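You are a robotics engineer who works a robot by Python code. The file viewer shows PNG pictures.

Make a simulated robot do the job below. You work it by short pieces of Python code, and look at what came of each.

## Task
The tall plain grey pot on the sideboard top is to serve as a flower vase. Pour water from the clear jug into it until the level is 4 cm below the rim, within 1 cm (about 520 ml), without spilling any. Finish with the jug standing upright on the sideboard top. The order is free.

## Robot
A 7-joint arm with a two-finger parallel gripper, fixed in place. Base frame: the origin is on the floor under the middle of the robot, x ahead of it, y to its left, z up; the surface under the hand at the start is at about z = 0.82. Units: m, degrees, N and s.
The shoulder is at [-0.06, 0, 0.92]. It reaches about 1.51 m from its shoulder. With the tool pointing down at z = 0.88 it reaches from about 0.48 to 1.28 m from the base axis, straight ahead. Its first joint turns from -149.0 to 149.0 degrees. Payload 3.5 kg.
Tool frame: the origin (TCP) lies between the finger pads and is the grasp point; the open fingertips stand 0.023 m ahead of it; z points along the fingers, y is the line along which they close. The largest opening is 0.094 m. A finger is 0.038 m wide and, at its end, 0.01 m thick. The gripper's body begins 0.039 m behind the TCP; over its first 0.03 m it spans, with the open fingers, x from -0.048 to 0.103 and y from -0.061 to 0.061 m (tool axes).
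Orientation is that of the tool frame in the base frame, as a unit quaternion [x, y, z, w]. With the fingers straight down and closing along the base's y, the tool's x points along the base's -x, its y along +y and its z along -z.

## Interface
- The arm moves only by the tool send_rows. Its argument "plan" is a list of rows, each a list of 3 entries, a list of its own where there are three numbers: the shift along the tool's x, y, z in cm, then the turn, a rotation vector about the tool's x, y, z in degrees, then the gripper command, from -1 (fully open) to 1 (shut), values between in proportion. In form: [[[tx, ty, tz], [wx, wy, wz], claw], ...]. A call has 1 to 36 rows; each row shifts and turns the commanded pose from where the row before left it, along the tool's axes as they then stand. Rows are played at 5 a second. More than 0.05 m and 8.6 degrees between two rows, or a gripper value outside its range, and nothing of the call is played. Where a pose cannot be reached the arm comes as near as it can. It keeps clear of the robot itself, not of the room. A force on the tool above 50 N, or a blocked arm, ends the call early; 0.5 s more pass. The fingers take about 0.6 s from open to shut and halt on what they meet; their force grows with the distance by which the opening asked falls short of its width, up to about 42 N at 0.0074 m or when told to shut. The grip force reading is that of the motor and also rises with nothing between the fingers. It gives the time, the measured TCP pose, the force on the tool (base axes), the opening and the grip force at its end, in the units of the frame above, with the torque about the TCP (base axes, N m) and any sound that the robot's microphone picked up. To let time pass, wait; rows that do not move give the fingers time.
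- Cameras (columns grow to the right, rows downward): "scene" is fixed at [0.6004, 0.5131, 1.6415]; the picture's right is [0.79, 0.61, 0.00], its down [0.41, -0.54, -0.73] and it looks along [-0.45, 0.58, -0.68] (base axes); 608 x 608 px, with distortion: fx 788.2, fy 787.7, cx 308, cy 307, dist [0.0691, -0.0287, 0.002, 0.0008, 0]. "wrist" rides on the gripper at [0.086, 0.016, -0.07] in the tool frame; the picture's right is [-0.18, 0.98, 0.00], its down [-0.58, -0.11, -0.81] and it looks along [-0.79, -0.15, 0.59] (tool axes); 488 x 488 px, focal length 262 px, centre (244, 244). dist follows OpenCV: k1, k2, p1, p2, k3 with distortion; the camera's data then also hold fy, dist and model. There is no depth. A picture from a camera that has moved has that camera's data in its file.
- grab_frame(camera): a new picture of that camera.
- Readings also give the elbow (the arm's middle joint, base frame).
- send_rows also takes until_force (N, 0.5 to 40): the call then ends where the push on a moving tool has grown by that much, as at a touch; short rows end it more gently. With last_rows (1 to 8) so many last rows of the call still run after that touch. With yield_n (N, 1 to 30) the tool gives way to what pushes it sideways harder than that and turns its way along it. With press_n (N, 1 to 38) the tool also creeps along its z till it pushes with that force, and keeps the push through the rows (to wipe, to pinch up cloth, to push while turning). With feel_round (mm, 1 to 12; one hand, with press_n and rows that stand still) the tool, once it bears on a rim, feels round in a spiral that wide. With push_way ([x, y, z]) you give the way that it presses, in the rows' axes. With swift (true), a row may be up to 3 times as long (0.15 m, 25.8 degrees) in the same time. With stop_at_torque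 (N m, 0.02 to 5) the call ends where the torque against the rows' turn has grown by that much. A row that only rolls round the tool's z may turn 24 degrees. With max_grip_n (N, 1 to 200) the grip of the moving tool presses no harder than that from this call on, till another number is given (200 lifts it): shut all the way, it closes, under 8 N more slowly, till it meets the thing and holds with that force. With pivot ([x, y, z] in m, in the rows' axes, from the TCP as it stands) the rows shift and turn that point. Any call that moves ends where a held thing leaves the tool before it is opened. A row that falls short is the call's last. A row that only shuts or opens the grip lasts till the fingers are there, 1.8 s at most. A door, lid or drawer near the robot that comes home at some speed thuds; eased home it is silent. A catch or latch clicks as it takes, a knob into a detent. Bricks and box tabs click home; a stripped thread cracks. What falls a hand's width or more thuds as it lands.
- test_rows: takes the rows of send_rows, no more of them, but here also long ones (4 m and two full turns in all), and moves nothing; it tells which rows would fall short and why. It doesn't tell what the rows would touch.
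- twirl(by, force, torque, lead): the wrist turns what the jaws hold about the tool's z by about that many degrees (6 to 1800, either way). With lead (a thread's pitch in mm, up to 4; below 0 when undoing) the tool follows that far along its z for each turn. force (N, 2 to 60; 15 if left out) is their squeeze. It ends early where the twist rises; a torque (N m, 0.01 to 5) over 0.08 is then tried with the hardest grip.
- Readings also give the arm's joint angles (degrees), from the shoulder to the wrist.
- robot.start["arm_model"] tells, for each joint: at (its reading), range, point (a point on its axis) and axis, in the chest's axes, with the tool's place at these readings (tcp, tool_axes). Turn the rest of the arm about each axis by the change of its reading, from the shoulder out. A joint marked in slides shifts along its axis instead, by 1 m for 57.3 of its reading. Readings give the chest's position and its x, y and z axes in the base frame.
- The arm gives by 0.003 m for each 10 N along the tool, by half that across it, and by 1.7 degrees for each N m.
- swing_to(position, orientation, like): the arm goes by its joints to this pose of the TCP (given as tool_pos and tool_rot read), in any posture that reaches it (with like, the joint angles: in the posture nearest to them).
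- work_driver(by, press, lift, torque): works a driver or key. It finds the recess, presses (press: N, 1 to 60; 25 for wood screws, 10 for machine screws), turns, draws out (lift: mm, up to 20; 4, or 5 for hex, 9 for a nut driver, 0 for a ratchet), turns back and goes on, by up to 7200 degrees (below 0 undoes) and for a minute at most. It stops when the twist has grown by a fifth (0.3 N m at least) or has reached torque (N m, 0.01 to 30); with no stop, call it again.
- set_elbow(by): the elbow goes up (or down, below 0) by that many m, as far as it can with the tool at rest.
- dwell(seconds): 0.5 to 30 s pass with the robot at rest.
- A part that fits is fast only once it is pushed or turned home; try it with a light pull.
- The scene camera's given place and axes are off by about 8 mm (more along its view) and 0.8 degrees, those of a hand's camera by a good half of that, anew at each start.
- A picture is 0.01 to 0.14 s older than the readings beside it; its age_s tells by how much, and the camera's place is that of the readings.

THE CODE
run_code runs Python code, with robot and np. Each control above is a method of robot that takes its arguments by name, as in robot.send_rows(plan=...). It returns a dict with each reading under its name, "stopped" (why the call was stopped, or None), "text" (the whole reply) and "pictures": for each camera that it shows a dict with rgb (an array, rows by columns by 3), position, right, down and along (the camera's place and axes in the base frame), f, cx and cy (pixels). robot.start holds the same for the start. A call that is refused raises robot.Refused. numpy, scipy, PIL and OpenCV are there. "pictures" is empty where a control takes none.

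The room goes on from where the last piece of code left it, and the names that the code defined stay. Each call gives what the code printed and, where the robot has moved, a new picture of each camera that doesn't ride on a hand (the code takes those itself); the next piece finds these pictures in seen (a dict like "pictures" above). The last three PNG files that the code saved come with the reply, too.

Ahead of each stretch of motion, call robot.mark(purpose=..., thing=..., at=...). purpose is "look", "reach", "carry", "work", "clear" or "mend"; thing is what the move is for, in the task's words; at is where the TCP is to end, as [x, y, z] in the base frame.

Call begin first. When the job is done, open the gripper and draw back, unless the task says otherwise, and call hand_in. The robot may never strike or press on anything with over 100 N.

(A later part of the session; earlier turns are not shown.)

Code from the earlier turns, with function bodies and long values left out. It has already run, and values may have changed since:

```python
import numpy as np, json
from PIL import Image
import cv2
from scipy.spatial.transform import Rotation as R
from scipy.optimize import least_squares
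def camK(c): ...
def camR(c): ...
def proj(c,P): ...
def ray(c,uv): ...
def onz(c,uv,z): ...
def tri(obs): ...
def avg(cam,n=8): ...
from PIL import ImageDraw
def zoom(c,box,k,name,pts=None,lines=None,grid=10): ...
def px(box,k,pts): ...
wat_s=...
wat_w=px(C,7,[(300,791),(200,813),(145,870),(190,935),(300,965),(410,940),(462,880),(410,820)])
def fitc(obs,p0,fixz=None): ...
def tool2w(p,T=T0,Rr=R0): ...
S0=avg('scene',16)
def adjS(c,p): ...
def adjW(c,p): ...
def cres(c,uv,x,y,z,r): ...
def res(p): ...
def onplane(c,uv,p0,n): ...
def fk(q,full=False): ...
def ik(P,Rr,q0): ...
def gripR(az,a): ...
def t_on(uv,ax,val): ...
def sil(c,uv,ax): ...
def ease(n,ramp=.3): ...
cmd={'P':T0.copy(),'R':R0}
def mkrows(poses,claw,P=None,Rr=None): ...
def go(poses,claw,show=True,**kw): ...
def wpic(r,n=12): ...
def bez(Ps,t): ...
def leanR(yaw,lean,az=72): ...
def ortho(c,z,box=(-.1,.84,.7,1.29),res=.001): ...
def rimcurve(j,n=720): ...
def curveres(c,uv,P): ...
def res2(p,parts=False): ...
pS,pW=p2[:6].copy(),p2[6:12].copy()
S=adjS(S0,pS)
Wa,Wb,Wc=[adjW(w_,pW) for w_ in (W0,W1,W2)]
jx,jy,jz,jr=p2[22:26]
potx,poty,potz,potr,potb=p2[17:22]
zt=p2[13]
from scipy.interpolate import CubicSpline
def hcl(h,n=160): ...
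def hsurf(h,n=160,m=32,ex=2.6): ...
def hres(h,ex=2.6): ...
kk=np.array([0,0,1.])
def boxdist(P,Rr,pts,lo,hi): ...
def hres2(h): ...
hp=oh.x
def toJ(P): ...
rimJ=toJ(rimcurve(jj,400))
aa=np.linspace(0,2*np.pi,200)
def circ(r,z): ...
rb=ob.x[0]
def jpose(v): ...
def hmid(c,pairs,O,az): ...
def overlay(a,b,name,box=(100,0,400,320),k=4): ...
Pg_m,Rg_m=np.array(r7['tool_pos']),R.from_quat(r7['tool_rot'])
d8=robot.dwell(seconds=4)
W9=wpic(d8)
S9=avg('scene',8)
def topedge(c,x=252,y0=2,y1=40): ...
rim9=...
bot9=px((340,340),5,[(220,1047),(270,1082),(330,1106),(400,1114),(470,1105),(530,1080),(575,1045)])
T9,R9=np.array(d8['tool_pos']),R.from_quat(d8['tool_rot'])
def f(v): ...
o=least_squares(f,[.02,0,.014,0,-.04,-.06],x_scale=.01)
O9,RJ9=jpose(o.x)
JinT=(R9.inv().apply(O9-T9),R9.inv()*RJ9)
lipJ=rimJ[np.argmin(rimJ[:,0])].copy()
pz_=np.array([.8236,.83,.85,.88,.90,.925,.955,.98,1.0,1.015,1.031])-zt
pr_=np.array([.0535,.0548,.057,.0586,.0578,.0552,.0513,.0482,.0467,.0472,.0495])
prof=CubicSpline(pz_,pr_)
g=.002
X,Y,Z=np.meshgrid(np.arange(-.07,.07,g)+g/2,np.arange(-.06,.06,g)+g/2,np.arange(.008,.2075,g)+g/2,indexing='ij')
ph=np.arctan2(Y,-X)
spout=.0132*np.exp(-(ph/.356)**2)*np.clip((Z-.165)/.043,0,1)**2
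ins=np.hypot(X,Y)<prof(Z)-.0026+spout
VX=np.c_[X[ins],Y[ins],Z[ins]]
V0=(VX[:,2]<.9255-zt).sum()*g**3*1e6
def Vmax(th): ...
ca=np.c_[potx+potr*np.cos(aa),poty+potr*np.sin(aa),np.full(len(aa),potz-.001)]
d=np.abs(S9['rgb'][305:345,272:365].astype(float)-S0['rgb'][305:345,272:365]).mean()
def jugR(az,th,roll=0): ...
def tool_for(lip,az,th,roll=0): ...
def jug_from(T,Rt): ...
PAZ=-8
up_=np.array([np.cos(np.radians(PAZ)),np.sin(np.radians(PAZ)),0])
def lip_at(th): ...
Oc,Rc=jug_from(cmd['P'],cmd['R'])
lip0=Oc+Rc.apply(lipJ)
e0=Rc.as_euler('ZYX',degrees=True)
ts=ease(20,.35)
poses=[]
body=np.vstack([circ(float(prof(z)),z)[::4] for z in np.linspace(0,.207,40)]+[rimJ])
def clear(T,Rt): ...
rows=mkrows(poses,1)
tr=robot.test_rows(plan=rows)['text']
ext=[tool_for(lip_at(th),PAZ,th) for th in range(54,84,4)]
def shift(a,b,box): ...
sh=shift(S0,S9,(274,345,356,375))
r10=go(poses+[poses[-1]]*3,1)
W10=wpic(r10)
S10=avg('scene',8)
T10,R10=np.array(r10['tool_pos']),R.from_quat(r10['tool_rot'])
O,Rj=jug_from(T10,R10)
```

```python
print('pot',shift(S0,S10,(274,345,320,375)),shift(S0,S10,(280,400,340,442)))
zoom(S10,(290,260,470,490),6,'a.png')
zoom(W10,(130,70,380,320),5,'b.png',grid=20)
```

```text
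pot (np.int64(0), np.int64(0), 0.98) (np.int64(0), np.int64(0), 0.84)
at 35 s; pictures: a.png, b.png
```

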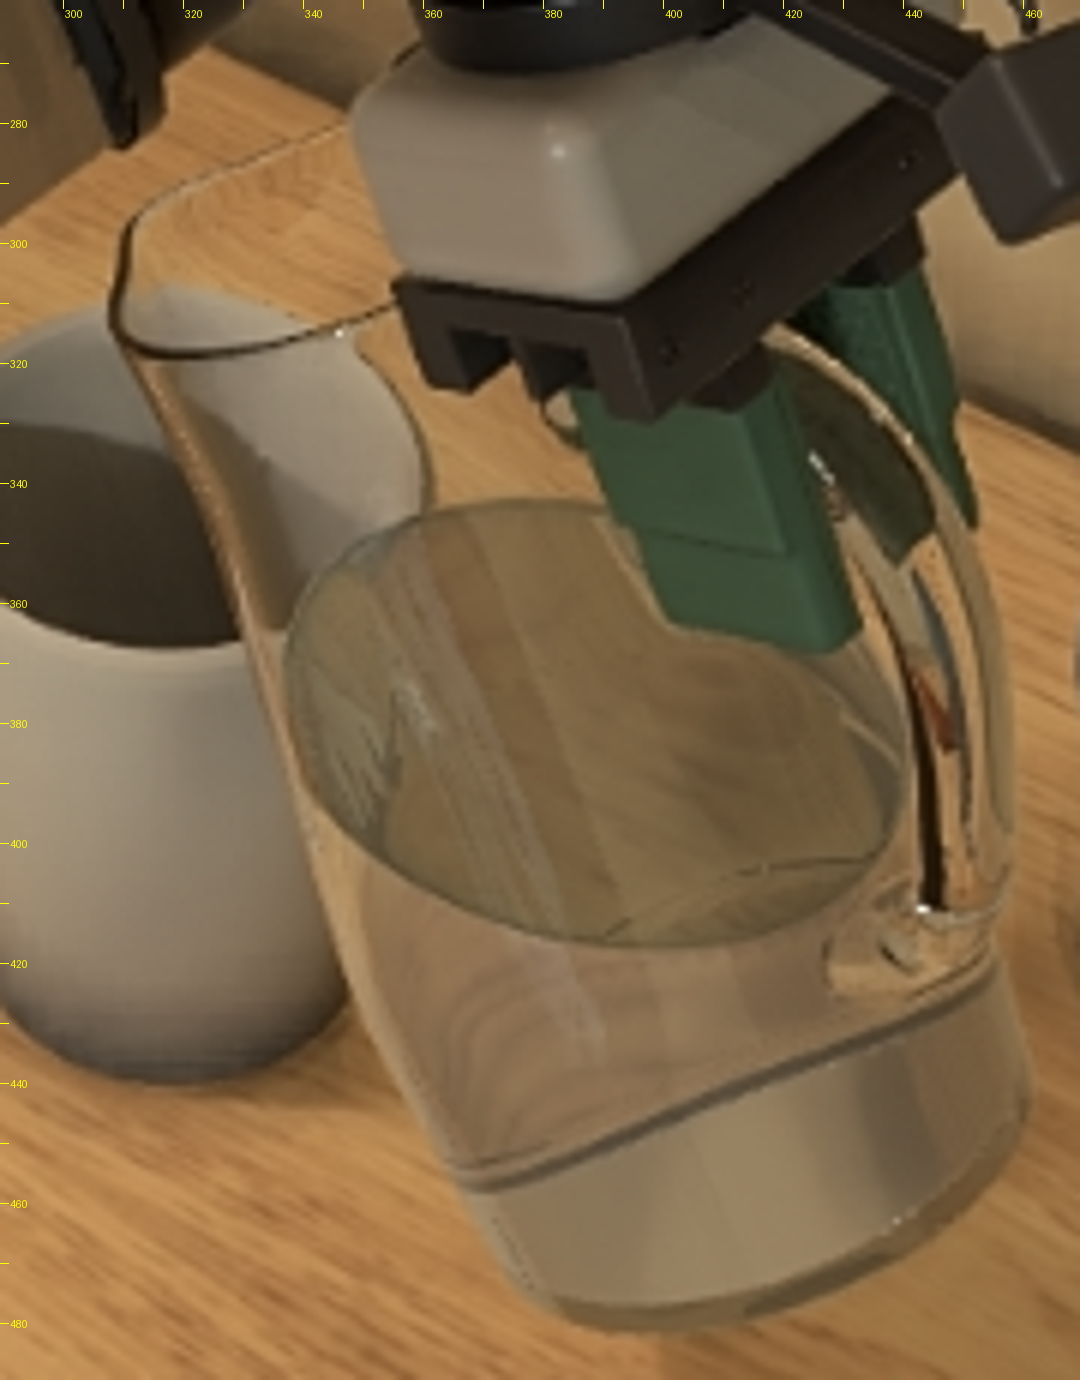

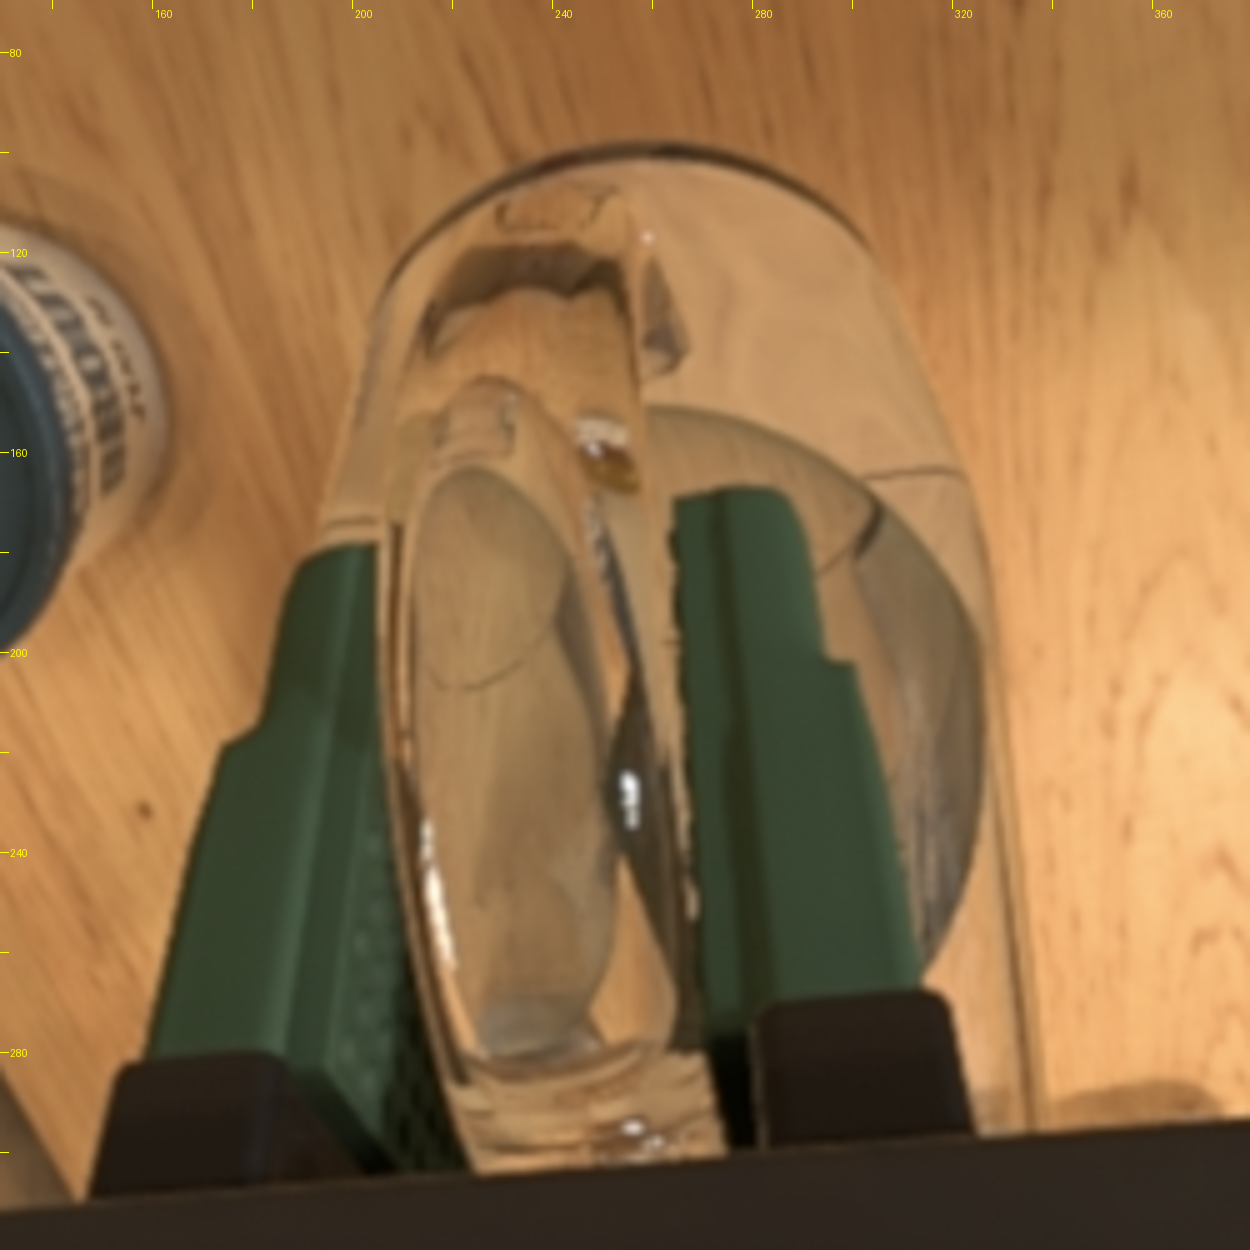

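```python
zz=np.linspace(0,.2,201); rr=prof(zz); rr=rr-np.where(zz<.004,.004-np.sqrt(np.maximum(0,.004**2-(.004-zz)**2)),0)*.6
def silres(c,uv,O,Rj):
    o_=Rj.inv().apply(c['position']-O); out=[]
    for v in Rj.inv().apply(ray(c,uv)):
        t0=(np.array([0,0,.1])-o_)@v; t=t0+np.linspace(-.14,.14,561); P=o_+t[:,None]*v; r_=np.hypot(P[:,0],P[:,1])
        dr=r_-np.interp(P[:,2],zz,rr); dz=-P[:,2]
        d=np.where((dr>0)&(dz>0),np.hypot(dr,dz),np.maximum(dr,dz)); d[P[:,2]>.2]=1; i=d.argmin(); out.append(d[i]/t[i]*c['f'])
    return np.array(out)
def fitjug(rim,sils,T,Rt,J0,verbose=True):
    O0,Rj0=T+Rt.apply(J0[0]),Rt*J0[1]; piv=T+Rt.apply([-.01,0,-.02])
    def pose(v):
        dR=Rt*R.from_rotvec(v[3:])*Rt.inv(); return piv+dR.apply(O0-piv)+Rt.apply(v[:3]),dR*Rj0
    def f(v):
        O,Rj=pose(v); o=[]
        if rim is not None: o.append(curveres(S,rim,O+Rj.apply(rimJ))/.4)
        for c,uv in sils: o.append(silres(c,uv,O,Rj)/.8)
        o.append(np.array([v[0]/.006,v[1]/.001,v[2]/.006,v[3]/.02,v[5]/.02])); return np.concatenate(o)
    return pose,f
rim10=px((290,260),6,[(340,127),(270,155),(200,183),(145,208),(126,240),(119,290),(114,320),(135,347),(190,356),(260,349),(330,331),(385,312)])
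sil10s=px((290,260),6,[(195,480),(240,610),(285,780),(335,960),(395,1090),(470,1210),(560,1318),(650,1335),(760,1318),(880,1265),(980,1195),(1030,1110),(1020,1030)])
sil10w=px((130,70),5,[(378,300),(440,220),(540,163),(650,141),(760,160),(860,230),(925,350),(975,500),(1000,680),(1020,900),(1040,1100),(345,420),(322,520)])
W10a=adjW(W10,pW)
pose,f=fitjug(rim10,[(S,sil10s),(W10a,sil10w)],T10,R10,JinT)
best=min((least_squares(f,[0,0,0,0,a_,0],x_scale=.01,diff_step=None) for a_ in (-.35,.35)),key=lambda o:o.cost)
print(best.x[:3],np.degrees(best.x[3:]),np.round(best.fun,1)); O10,RJ10=pose(best.x); print('jug',O10,RJ10.as_euler('ZYX',degrees=True),'lip',O10+RJ10.apply(lipJ))
JinT0=JinT; JinT=(R10.inv().apply(O10-T10),R10.inv()*RJ10); print('clear',clear(T10,R10))
def inTool(J,P): return J[0]+J[1].apply(P)
backrim=rimJ[np.argmax(rimJ[:,0])]
hJ=np.c_[hcl(hp,14)[:,0],np.zeros(14),hcl(hp,14)[:,1]-zt]
for J in (JinT0,JinT): print('back rim in tool',inTool(J,backrim)); print(inTool(J,hJ[1:8]).T)
dR=JinT[1]*JinT0[1].inv(); M=np.eye(3)-dR.as_matrix(); b=JinT[0]-dR.apply(JinT0[0]); print('pivot',np.linalg.solve(M[np.ix_([0,2],[0,2])],b[[0,2]]))
zoom(S10,(290,260,470,490),6,'a.png',lines=[proj(S,O10+RJ10.apply(rimJ)),proj(S,O10+RJ10.apply(circ(rb,.002)))])
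```

```text
[0.0032 0.0012 0.0038] [  0.1872 -19.4498  -0.4568] [-1.3 -0.1  1.1 -0.6  1.5  1.3 -0.4 -1.7 -0.7 -0.1  0.6  0.8 -0.2 -1.  -0.6  0.2 -0.8 -2.6 -0.6 -0.3 -1.  -1.4  1.   2.   0.9 -1.1 -1.3 -1.4 -0.3
  0.4  0.6  0.5  0.1 -0.9 -0.2  0.9 -2.5 -2.4  0.5  1.2  0.6  0.2 -0.4]
jug [0.3707 1.0106 0.8948] [ -7.264  -30.5185  -0.1562] lip [0.2131 1.0313 1.0427]
clear [0.002 0.062 0.044]
back rim in tool [-0.0466 -0.0003 -0.0386]
[[-0.0363 -0.0207 -0.004   0.0111  0.0226  0.0301  0.0348]
 [ 0.0002  0.0004  0.0006  0.0008  0.0009  0.001   0.001 ]
 [-0.0177 -0.0251 -0.0261 -0.0211 -0.0118 -0.0007  0.0107]]
back rim in tool [-0.0351  0.0012 -0.0459]
[[-0.0324 -0.0152  0.0009  0.0135  0.0212  0.0246  0.0252]
 [ 0.0016  0.0017  0.0018  0.0018  0.0018  0.0018  0.0017]
 [-0.0228 -0.0245 -0.0199 -0.0102  0.0024  0.0154  0.0277]]
pivot [-0.0196 -0.0089]
at 35 s; pictures: a.png
```

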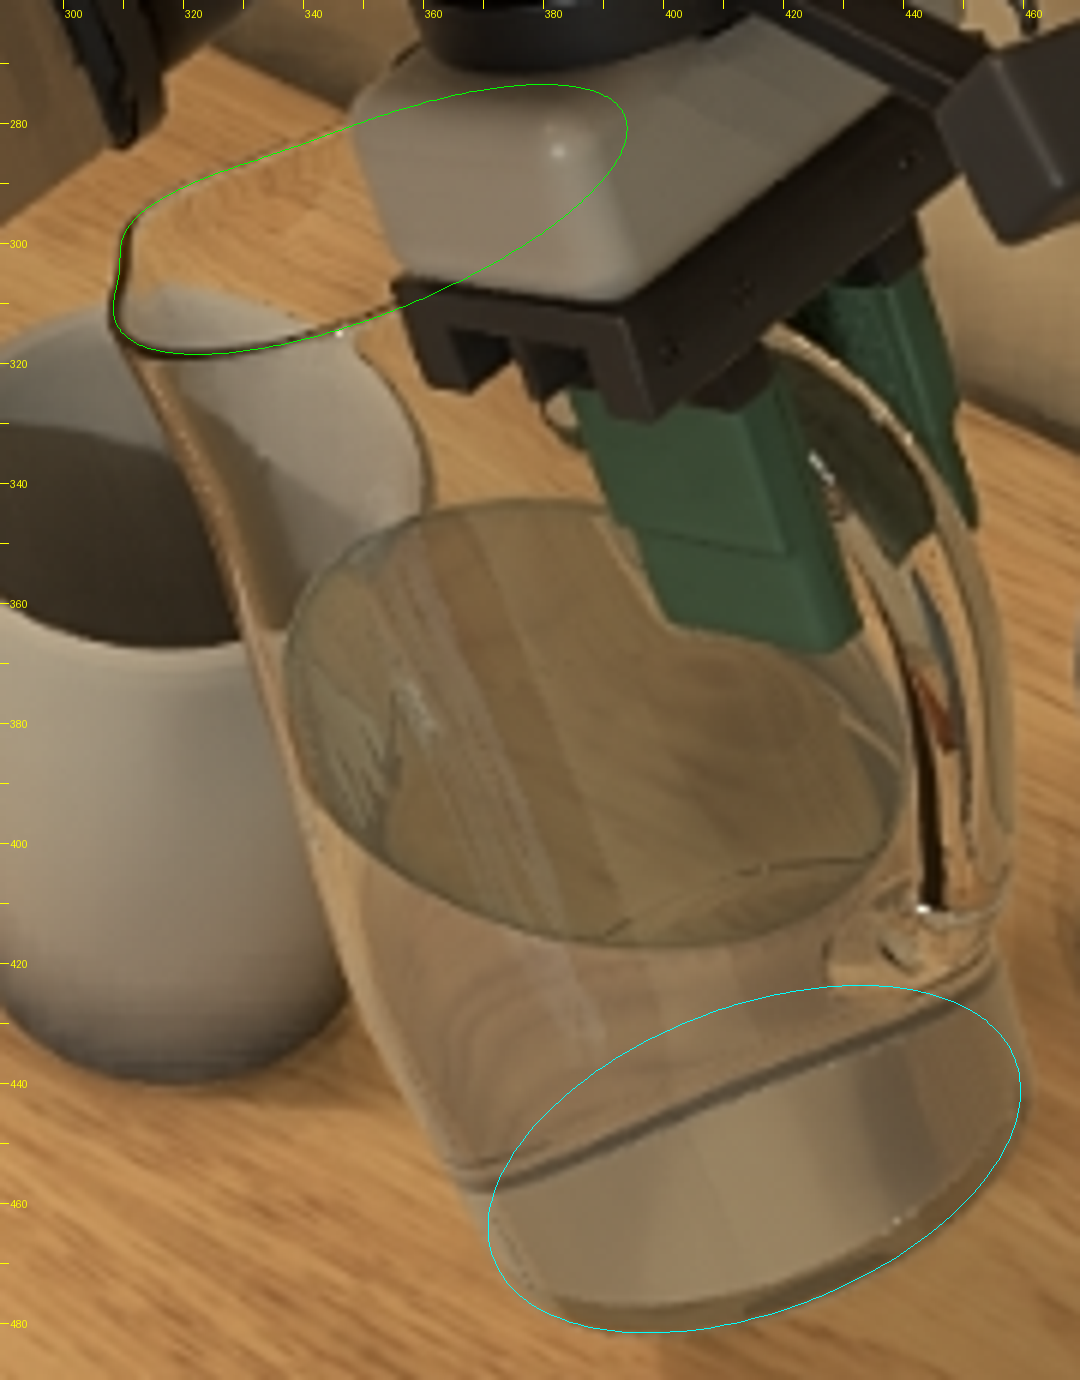

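```python
pivT=np.array([-.019,0,-.02])
Pn,Rn=cmd['P'].copy(),cmd['R']; piv0=Pn+Rn.apply(pivT); axis=Rn.apply([0,1,0]); 
sgn=1 if (R.from_rotvec(axis*.1)*RJ10).as_euler('ZYX')[1]<RJ10.as_euler('ZYX')[1] else -1
ts=ease(15,.4); poses=[]
for t in ts:
    Rt=R.from_rotvec(sgn*axis*np.radians(23)*t**1.2)*Rn; pv=piv0+(up_*.010+kk*.016+np.array([0,.002,0]))*(1-(1-t)**2)
    poses.append((pv-Rt.apply(pivT),Rt))
print(np.array([clear(*q) for q in poses]).T); O,Rj=jug_from(*poses[-1]); print(O+Rj.apply(lipJ),Rj.as_euler('ZYX',degrees=True))
rows=mkrows(poses,1); tr=robot.test_rows(plan=rows)['text']; print(tr); assert 'every row' in tr
robot.mark(purpose='work',thing='clear jug',at=list(map(float,poses[-1][0])))
r11=go(poses+[poses[-1]]*4,1)
W11=wpic(r11); S11=avg('scene',8)
T11,R11=np.array(r11['tool_pos']),R.from_quat(r11['tool_rot'])
O,Rj=jug_from(T11,R11)
zoom(S11,(270,250,520,490),5,'a.png',lines=[proj(S,O+Rj.apply(rimJ)),proj(S,O+Rj.apply(circ(rb,.002)))])
zoom(W11,(130,70,380,320),5,'c.png',grid=20)
overlay(W10,W11,'b.png')
```

```text
[[0.002 0.003 0.005 0.009 0.013 0.019 0.023 0.028 0.032 0.035 0.038 0.039 0.04  0.041 0.041]
 [0.06  0.06  0.059 0.059 0.058 0.058 0.058 0.059 0.061 0.063 0.065 0.067 0.068 0.069 0.069]
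 [0.045 0.046 0.047 0.049 0.051 0.054 0.057 0.06  0.063 0.066 0.069 0.072 0.073 0.074 0.075]]
[0.2486 1.0308 1.0152] [ -7.3457 -53.5467  -0.1951]
every row is in reach
time_s: 38.9
tool_pos: [0.3713, 1.016, 1.0993]
tool_rot: [0.906, -0.058, 0.419, 0.03]
wrist_force: [0.4, 0.5, -17.4]
mean force: [-0.3, -0.19, -17.38]
moment: [0.04, 0.12, 0.0]
width: 0.022
grasp_force: 38.5
joint angles: [-73.6, 105.4, 16.4, 16.4, -48.8, -93.5, -107.5]
elbow: [0.2141, 0.9356, 1.1869]
joints allow a turn about the tool's z of: [280.0, -60.0]
chest position: [-0.0605, 0.0027, 0.9185]
chest axes: [[1.0, 0.0, 0.0003], [0.0, 1.0, -0.0028], [-0.0003, 0.0028, 1.0]]
err mm [ 0.0425 -0.4859 -1.5604] deg [ 0.1143 -0.0796 -0.017 ]
at 39 s; pictures: scene, a.png, c.png, b.png
```

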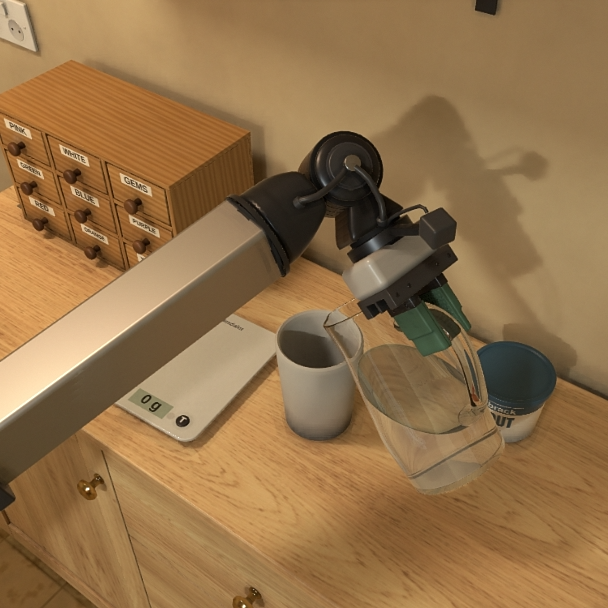

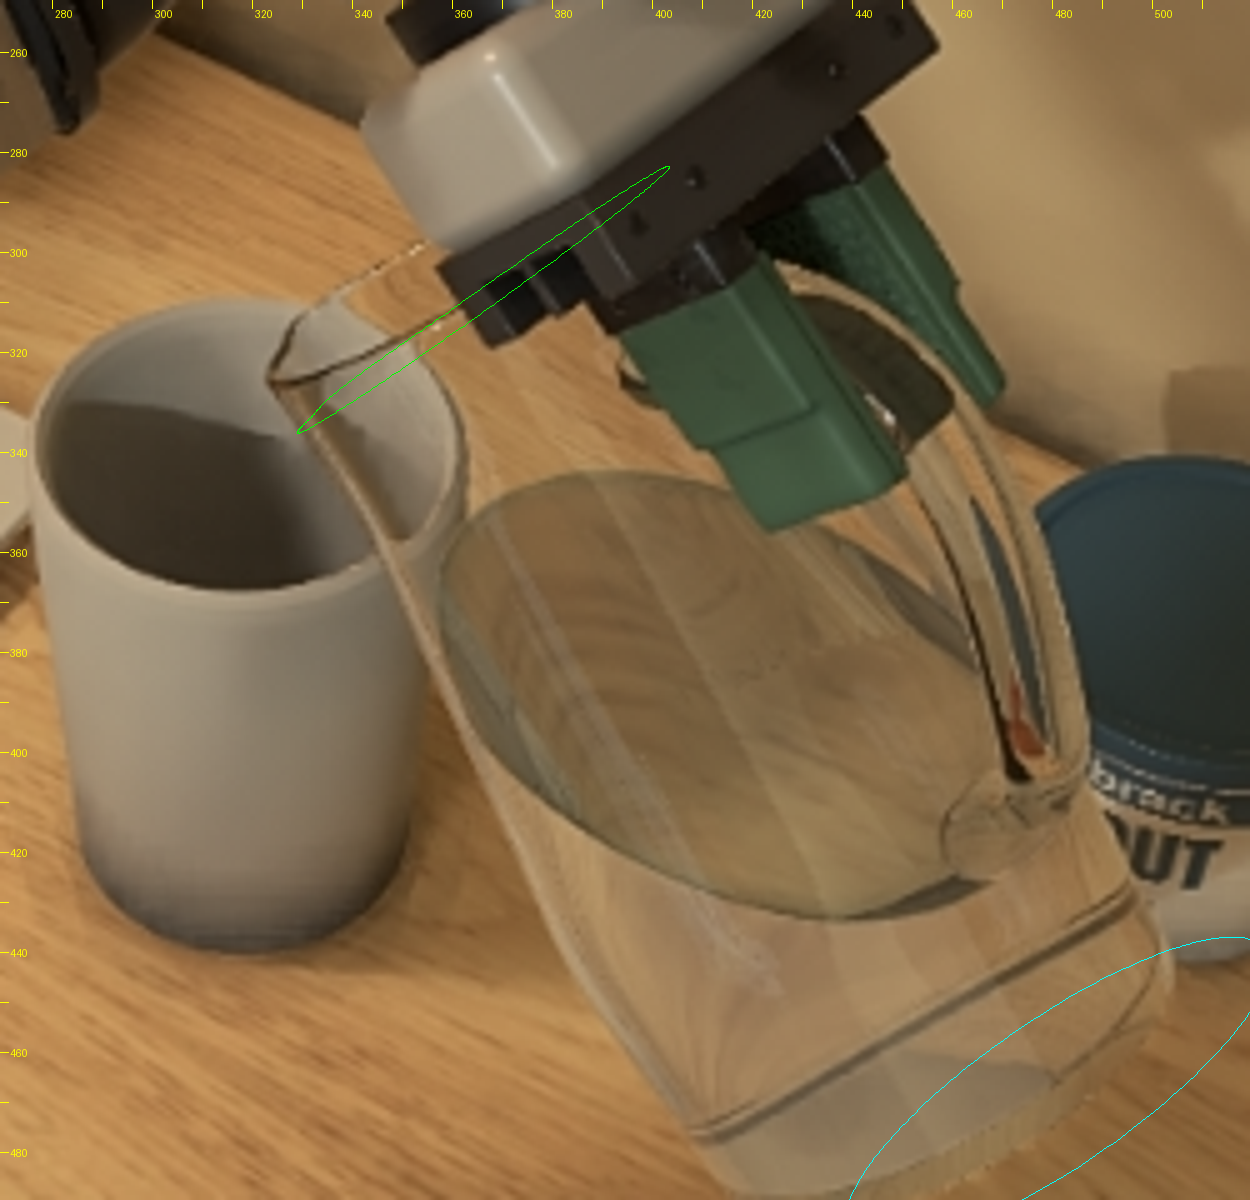

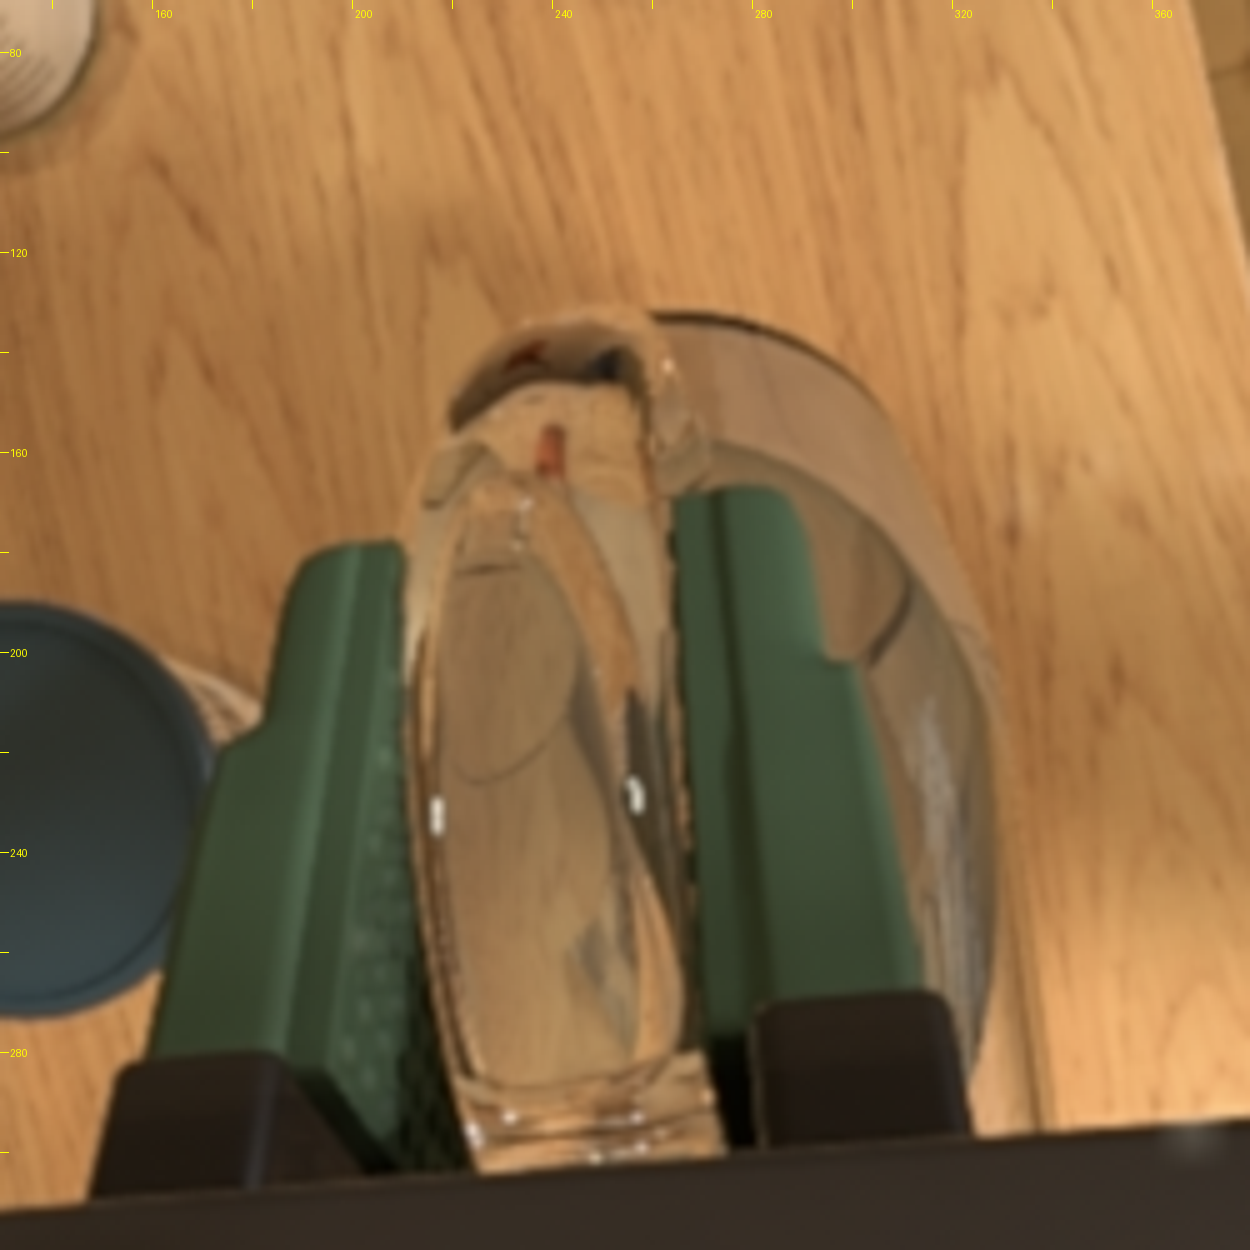

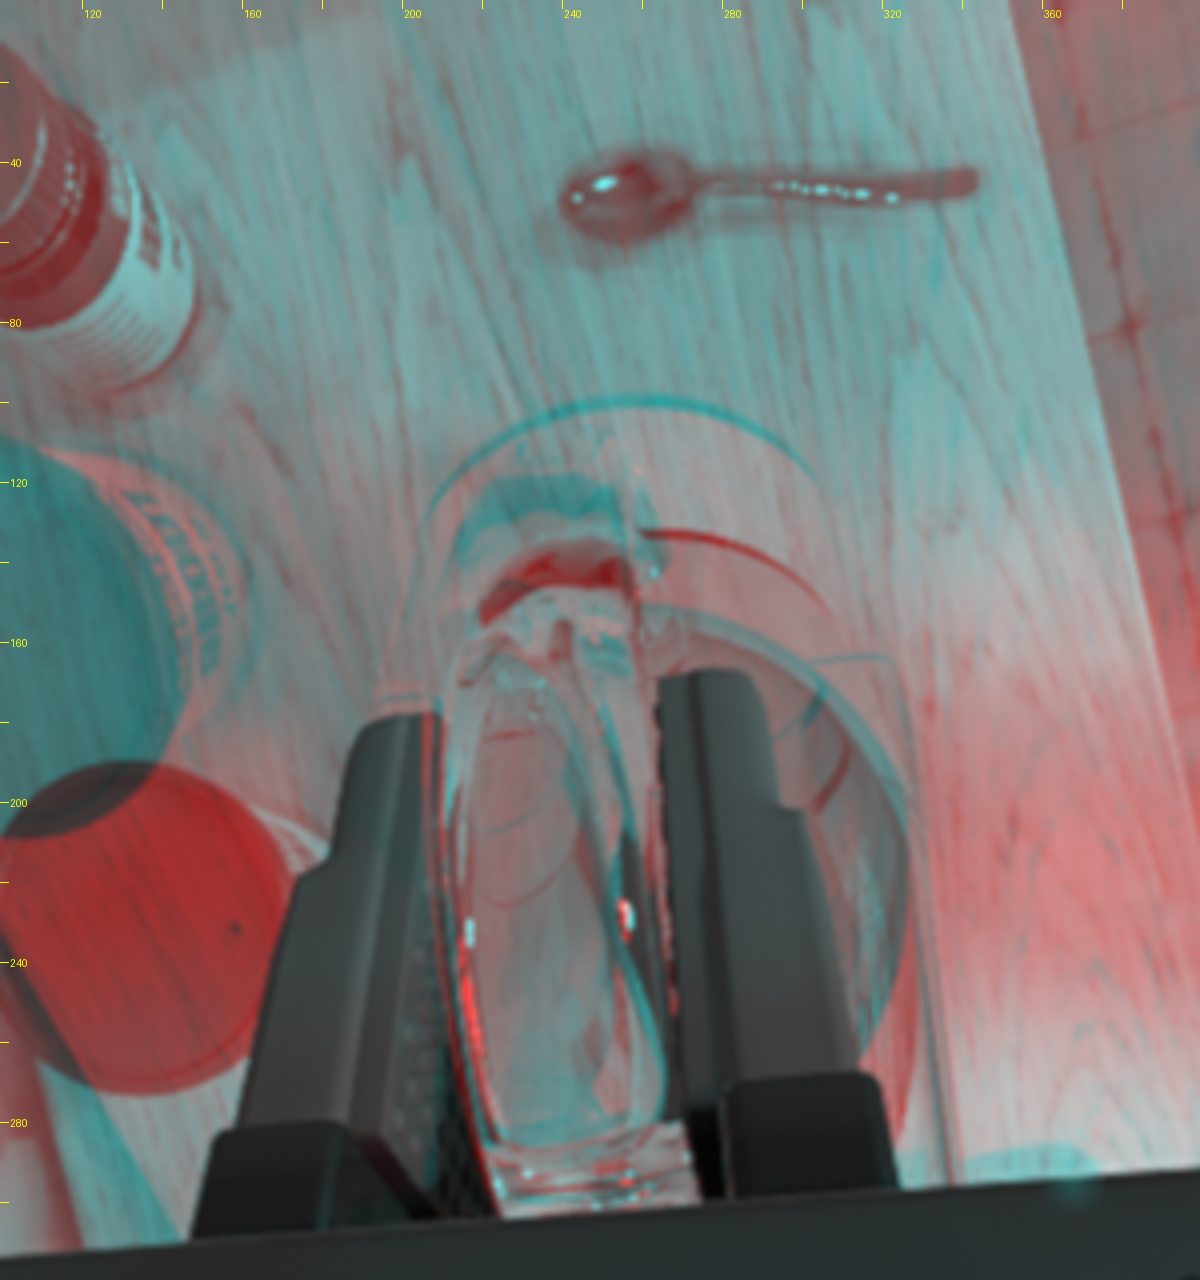

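```python
rim11=px((270,250),5,[(418,247),(380,267),(330,296),(295,322),(280,355),(270,378),(290,382),(340,365),(400,338),(450,316)])
sil11s=px((270,250),5,[(335,490),(385,585),(430,680),(490,810),(560,960),(640,1080),(700,1160),(1170,990),(1165,940),(1130,870),(1090,1100),(980,1175)])
sil11w=px((130,70),5,[(680,310),(760,320),(840,360),(895,420),(950,540),(1000,680),(1020,850),(1052,1110)])
W11a=adjW(W11,pW)
pose,f=fitjug(rim11,[(S,sil11s),(W11a,sil11w)],T11,R11,JinT)
best=least_squares(f,[0,0,0,0,-.14,0],x_scale=.01)
print(best.x[:3],np.degrees(best.x[3:]),np.round(best.fun,1)); O11,RJ11=pose(best.x); print('jug',O11,RJ11.as_euler('ZYX',degrees=True),'lip',O11+RJ11.apply(lipJ))
JinT1=JinT; JinT=(R11.inv().apply(O11-T11),R11.inv()*RJ11); print('clear',clear(T11,R11))
for J in (JinT1,JinT): print('back rim in tool',inTool(J,backrim)); print(inTool(J,hJ[1:8]).T)
zoom(S11,(270,250,520,510),5,'a.png',lines=[proj(S,O11+RJ11.apply(rimJ)),proj(S,O11+RJ11.apply(circ(rb,.002)))])
# side sketch in the tool frame
im=Image.new('RGB',(1000,900),'white'); d=ImageDraw.Draw(im); F=lambda P:[(600+p_[0]*6000,500+p_[2]*6000) for p_ in P]
for x0,z0,x1,z1,col in ((-.019,-.025,.019,.023,'green'),(-.02,-.036,.02,-.025,'black'),(-.022,-.056,.022,-.037,'black'),(-.048,-.079,-.022,-.048,'black')):
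    d.rectangle(F([(x0,0,z0),(x1,0,z1)]),outline=col)
cl=hcl(hp,60); H=np.c_[cl[:,0],np.zeros(60),cl[:,1]-zt][6:]
z_=np.linspace(0,.208,50); wall=np.c_[prof(z_),0*z_,z_]
for J,col in ((JinT0,'grey'),(JinT1,'blue'),(JinT,'red')):
    d.line(F(inTool(J,H)),fill=col,width=3); d.line(F(inTool(J,wall)),fill=col,width=2)
im.save('b.png')
```

```text
[-0.0009  0.0006  0.0019] [-0.1404 -8.8684 -0.1514] [-0.3 -0.6 -0.4 -0.3  1.5  0.8  0.1  0.9  0.9 -0.9  2.1  1.9  1.2  0.4  0.8  0.1 -0.2  1.6  1.  -0.1  1.1  1.4 -0.8 -0.   0.2  0.2 -0.8  0.2 -0.9
  0.7 -0.1  0.6  0.3 -0.1 -0.1]
jug [0.4255 1.0059 0.924 ] [ -7.3573 -44.7425  -0.2939] lip [0.2368 1.0313 1.0283]
clear [0.033 0.062 0.063]
back rim in tool [-0.0351  0.0012 -0.0459]
[[-0.0324 -0.0152  0.0009  0.0135  0.0212  0.0246  0.0252]
 [ 0.0016  0.0017  0.0018  0.0018  0.0018  0.0018  0.0017]
 [-0.0228 -0.0245 -0.0199 -0.0102  0.0024  0.0154  0.0277]]
back rim in tool [-0.0317  0.0018 -0.0476]
[[-0.0326 -0.0153 -0.0001  0.0108  0.0164  0.0178  0.0165]
 [ 0.0022  0.0022  0.0023  0.0023  0.0023  0.0023  0.0023]
 [-0.0243 -0.0234 -0.0164 -0.0048  0.0088  0.0222  0.0345]]
at 39 s; pictures: a.png, b.png
```

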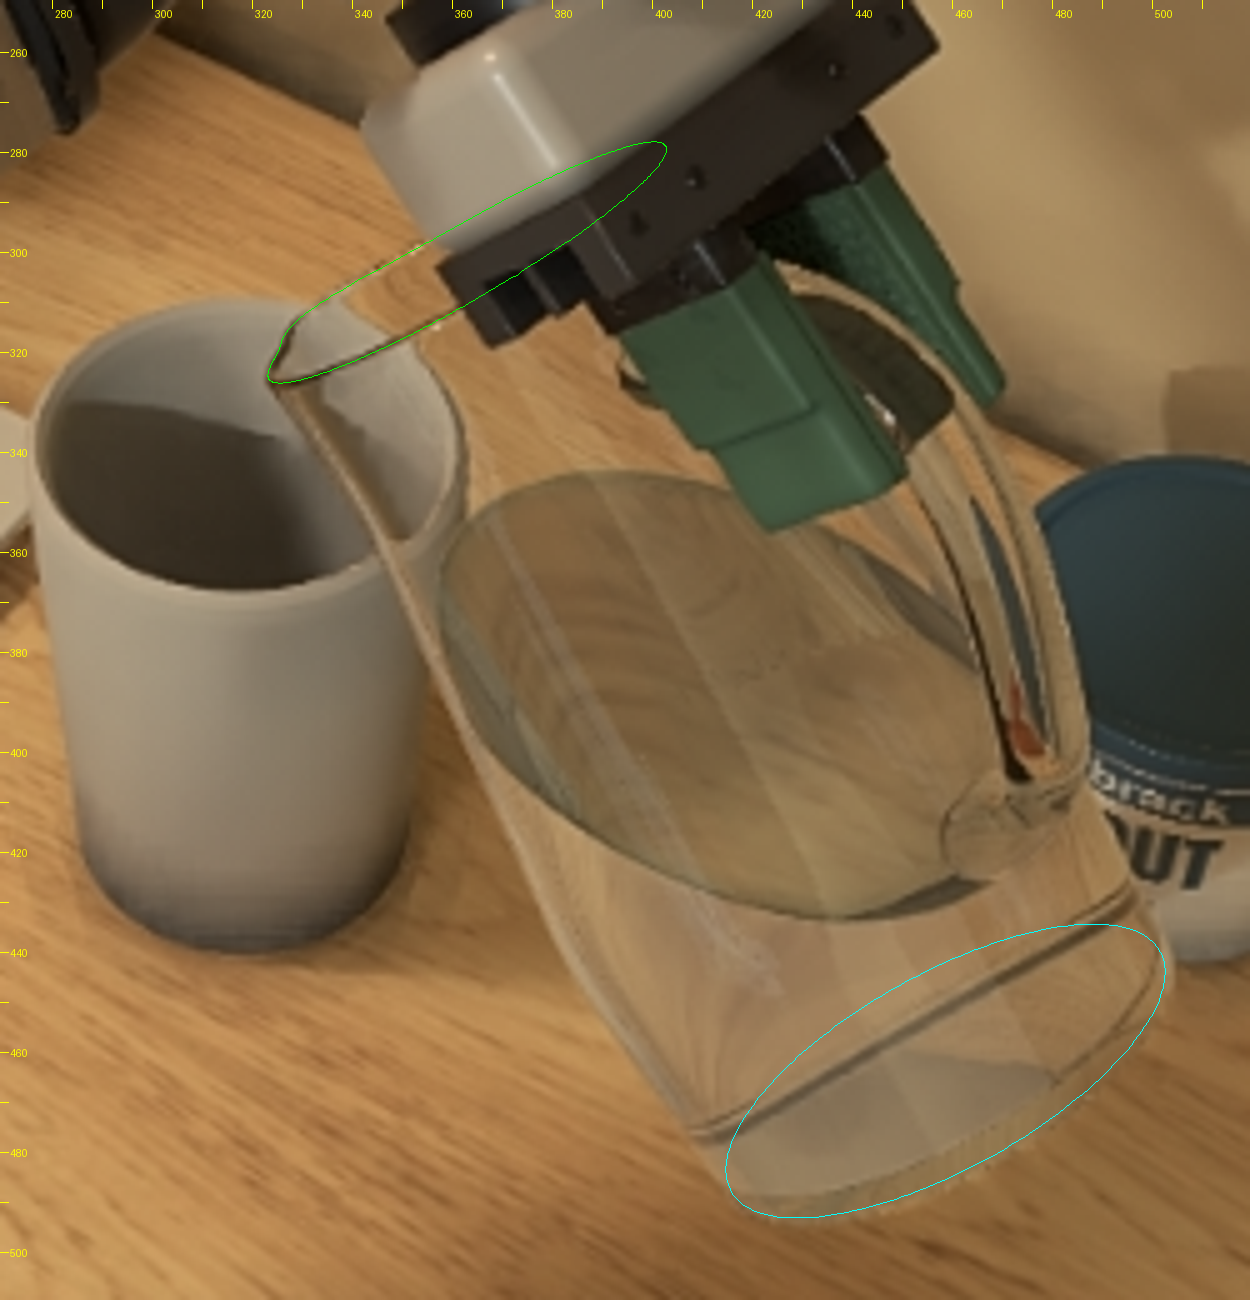

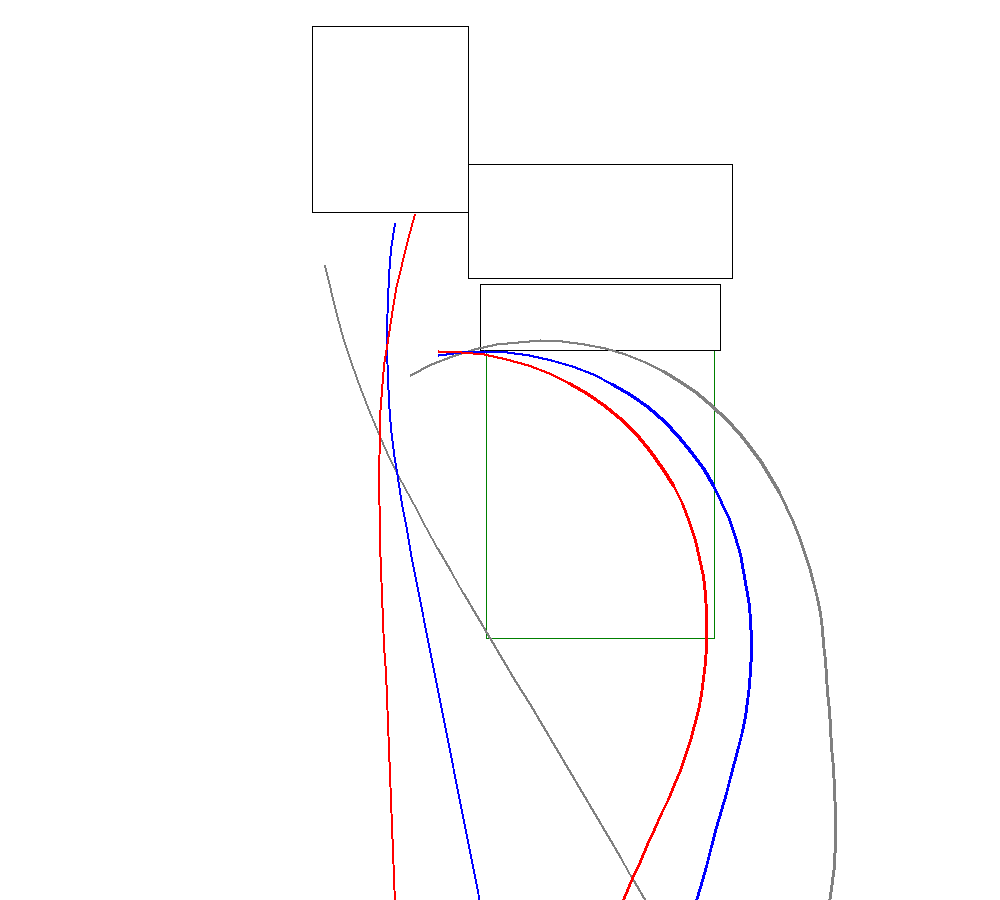

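```python
pivT=np.array([-.021,0,-.024]); Jref=JinT
def Jphi(phi):
    dR=R.from_euler('y',-phi,degrees=True); return (pivT+dR.apply(Jref[0]-pivT),dR*Jref[1])
Wt=dict(W11a); Wt['position']=R11.inv().apply(W11a['position']-T11)
for k_ in ('right','down','along'): Wt[k_]=R11.inv().apply(W11a[k_])
def predrow(phi,col=272):
    q=proj(Wt,inTool(Jphi(phi),circ(rb,.002))); q=q[q[:,1]<q[:,1].mean()]; i=np.argsort(q[:,0]); return np.interp(col,q[i,0],q[i,1])
def edgerow(c,guess,col=272,span=(-14,22)):
    y0=int(guess+span[0]); y1=min(int(guess+span[1]),163); g=c['rgb'][y0:y1,col-3:col+4].astype(float).mean((1,2))
    dd=np.r_[0,0,(g[:-4]+g[4:])/2-g[2:-2],0,0]; i=int(dd.argmax()); den=dd[i-1]-2*dd[i]+dd[i+1]
    return y0+i+(.5*(dd[i-1]-dd[i+1])/den if den else 0),dd[i]
row11,q_=edgerow(W11,132); print(row11,q_,predrow(0),edgerow(W10,100),predrow(-8.87))
phis=np.linspace(-35,20,111); rowtab=np.array([predrow(p_) for p_ in phis])-predrow(0)+row11
def getphi(c,guess=0):
    r_,q_=edgerow(c,np.interp(guess,phis,rowtab)); return float(np.interp(r_,rowtab,phis)),q_
def state(r,phi):
    T,Rt=np.array(r['tool_pos']),R.from_quat(r['tool_rot']); J=Jphi(phi); O,Rj=T+Rt.apply(J[0]),Rt*J[1]
    return -Rj.as_euler('ZYX',degrees=True)[1],O+Rj.apply(lipJ),O,Rj
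PAZ=-7.4; up_=np.array([np.cos(np.radians(PAZ)),np.sin(np.radians(PAZ)),0]); POT=np.array([potx,poty,potz])
OFF=np.array([0,.001,.0015])
def lip_at(th): return POT+OFF+up_*np.interp(th,[55,60,72],[.025,.021,.019])+kk*np.interp(th,[50,56,62,72,80],[.042,.033,.028,.024,.022])
def seg(th1,n,ramp=.4,lip1=None):
    Oc,Rc=jug_from(cmd['P'],cmd['R']); l0=Oc+Rc.apply(lipJ); e=Rc.as_euler('ZYX',degrees=True); th0=-e[1]; out=[]
    for t in (ease(n,ramp) if ramp else (np.arange(n)+1)/n):
        th=th0+(th1-th0)*t; l=lip_at(th)+(l0-lip_at(th0))*(1-t)+(0 if lip1 is None else (lip1-lip_at(th1))*t)
        out.append(tool_for(l,e[0]+(PAZ-e[0])*t,th,e[2]*(1-t)))
    return out
poses=seg(55.5,10); print(np.array([clear(*q) for q in poses]).T)
tr=robot.test_rows(plan=mkrows(poses+[tool_for(lip_at(th),PAZ,th) for th in range(58,100,4)],1))['text']; print(tr); assert 'every row' in tr
robot.mark(purpose='work',thing='clear jug',at=list(map(float,poses[-1][0])))
r12=go(poses+[poses[-1]]*4,1)
W12=wpic(r12); S12=avg('scene',8)
phi,q_=getphi(W12); th,lip,O,Rj=state(r12,phi); print('phi',phi,q_,'tilt',th,'lip-pot',lip-POT)
zoom(S12,(270,250,530,500),5,'a.png',lines=[proj(S,O+Rj.apply(rimJ)),proj(S,O+Rj.apply(circ(rb,.002)))])
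zoom(W12,(130,70,380,320),5,'c.png',grid=20)
```

```text
133.50659920809503 53.97619047619048 131.75552607192108 (np.float64(100.98770949720671), np.float64(48.357142857142854)) 99.80131821905142
[[0.034 0.034 0.034 0.035 0.035 0.033 0.032 0.03  0.029 0.029]
 [0.063 0.063 0.063 0.064 0.065 0.065 0.065 0.065 0.065 0.065]
 [0.064 0.065 0.067 0.069 0.071 0.071 0.071 0.071 0.071 0.071]]
every row is in reach
time_s: 42.0
tool_pos: [0.3579, 1.0189, 1.0989]
tool_rot: [0.863, -0.056, 0.501, 0.032]
wrist_force: [1.7, 0.7, -17.3]
mean force: [-0.1, 0.08, -17.19]
moment: [-0.03, 0.01, 0.0]
width: 0.0216
grasp_force: 37.9
joint angles: [-75.4, 104.1, 16.1, 16.1, -59.5, -90.7, -105.6]
elbow: [0.1866, 0.942, 1.1638]
joints allow a turn about the tool's z of: [270.0, -60.0]
chest position: [-0.0605, 0.0027, 0.9185]
chest axes: [[1.0, 0.0, 0.0003], [0.0, 1.0, -0.0028], [-0.0003, 0.0028, 1.0]]
err mm [-0.5569 -1.497  -1.5341] deg [ 0.2025  0.1227 -0.058 ]
phi -2.6846337571504226 1.0476190476190652 tilt 58.036336847633095 lip-pot [ 0.0279 -0.0038  0.03  ]
at 42 s; pictures: scene, a.png, c.png
```

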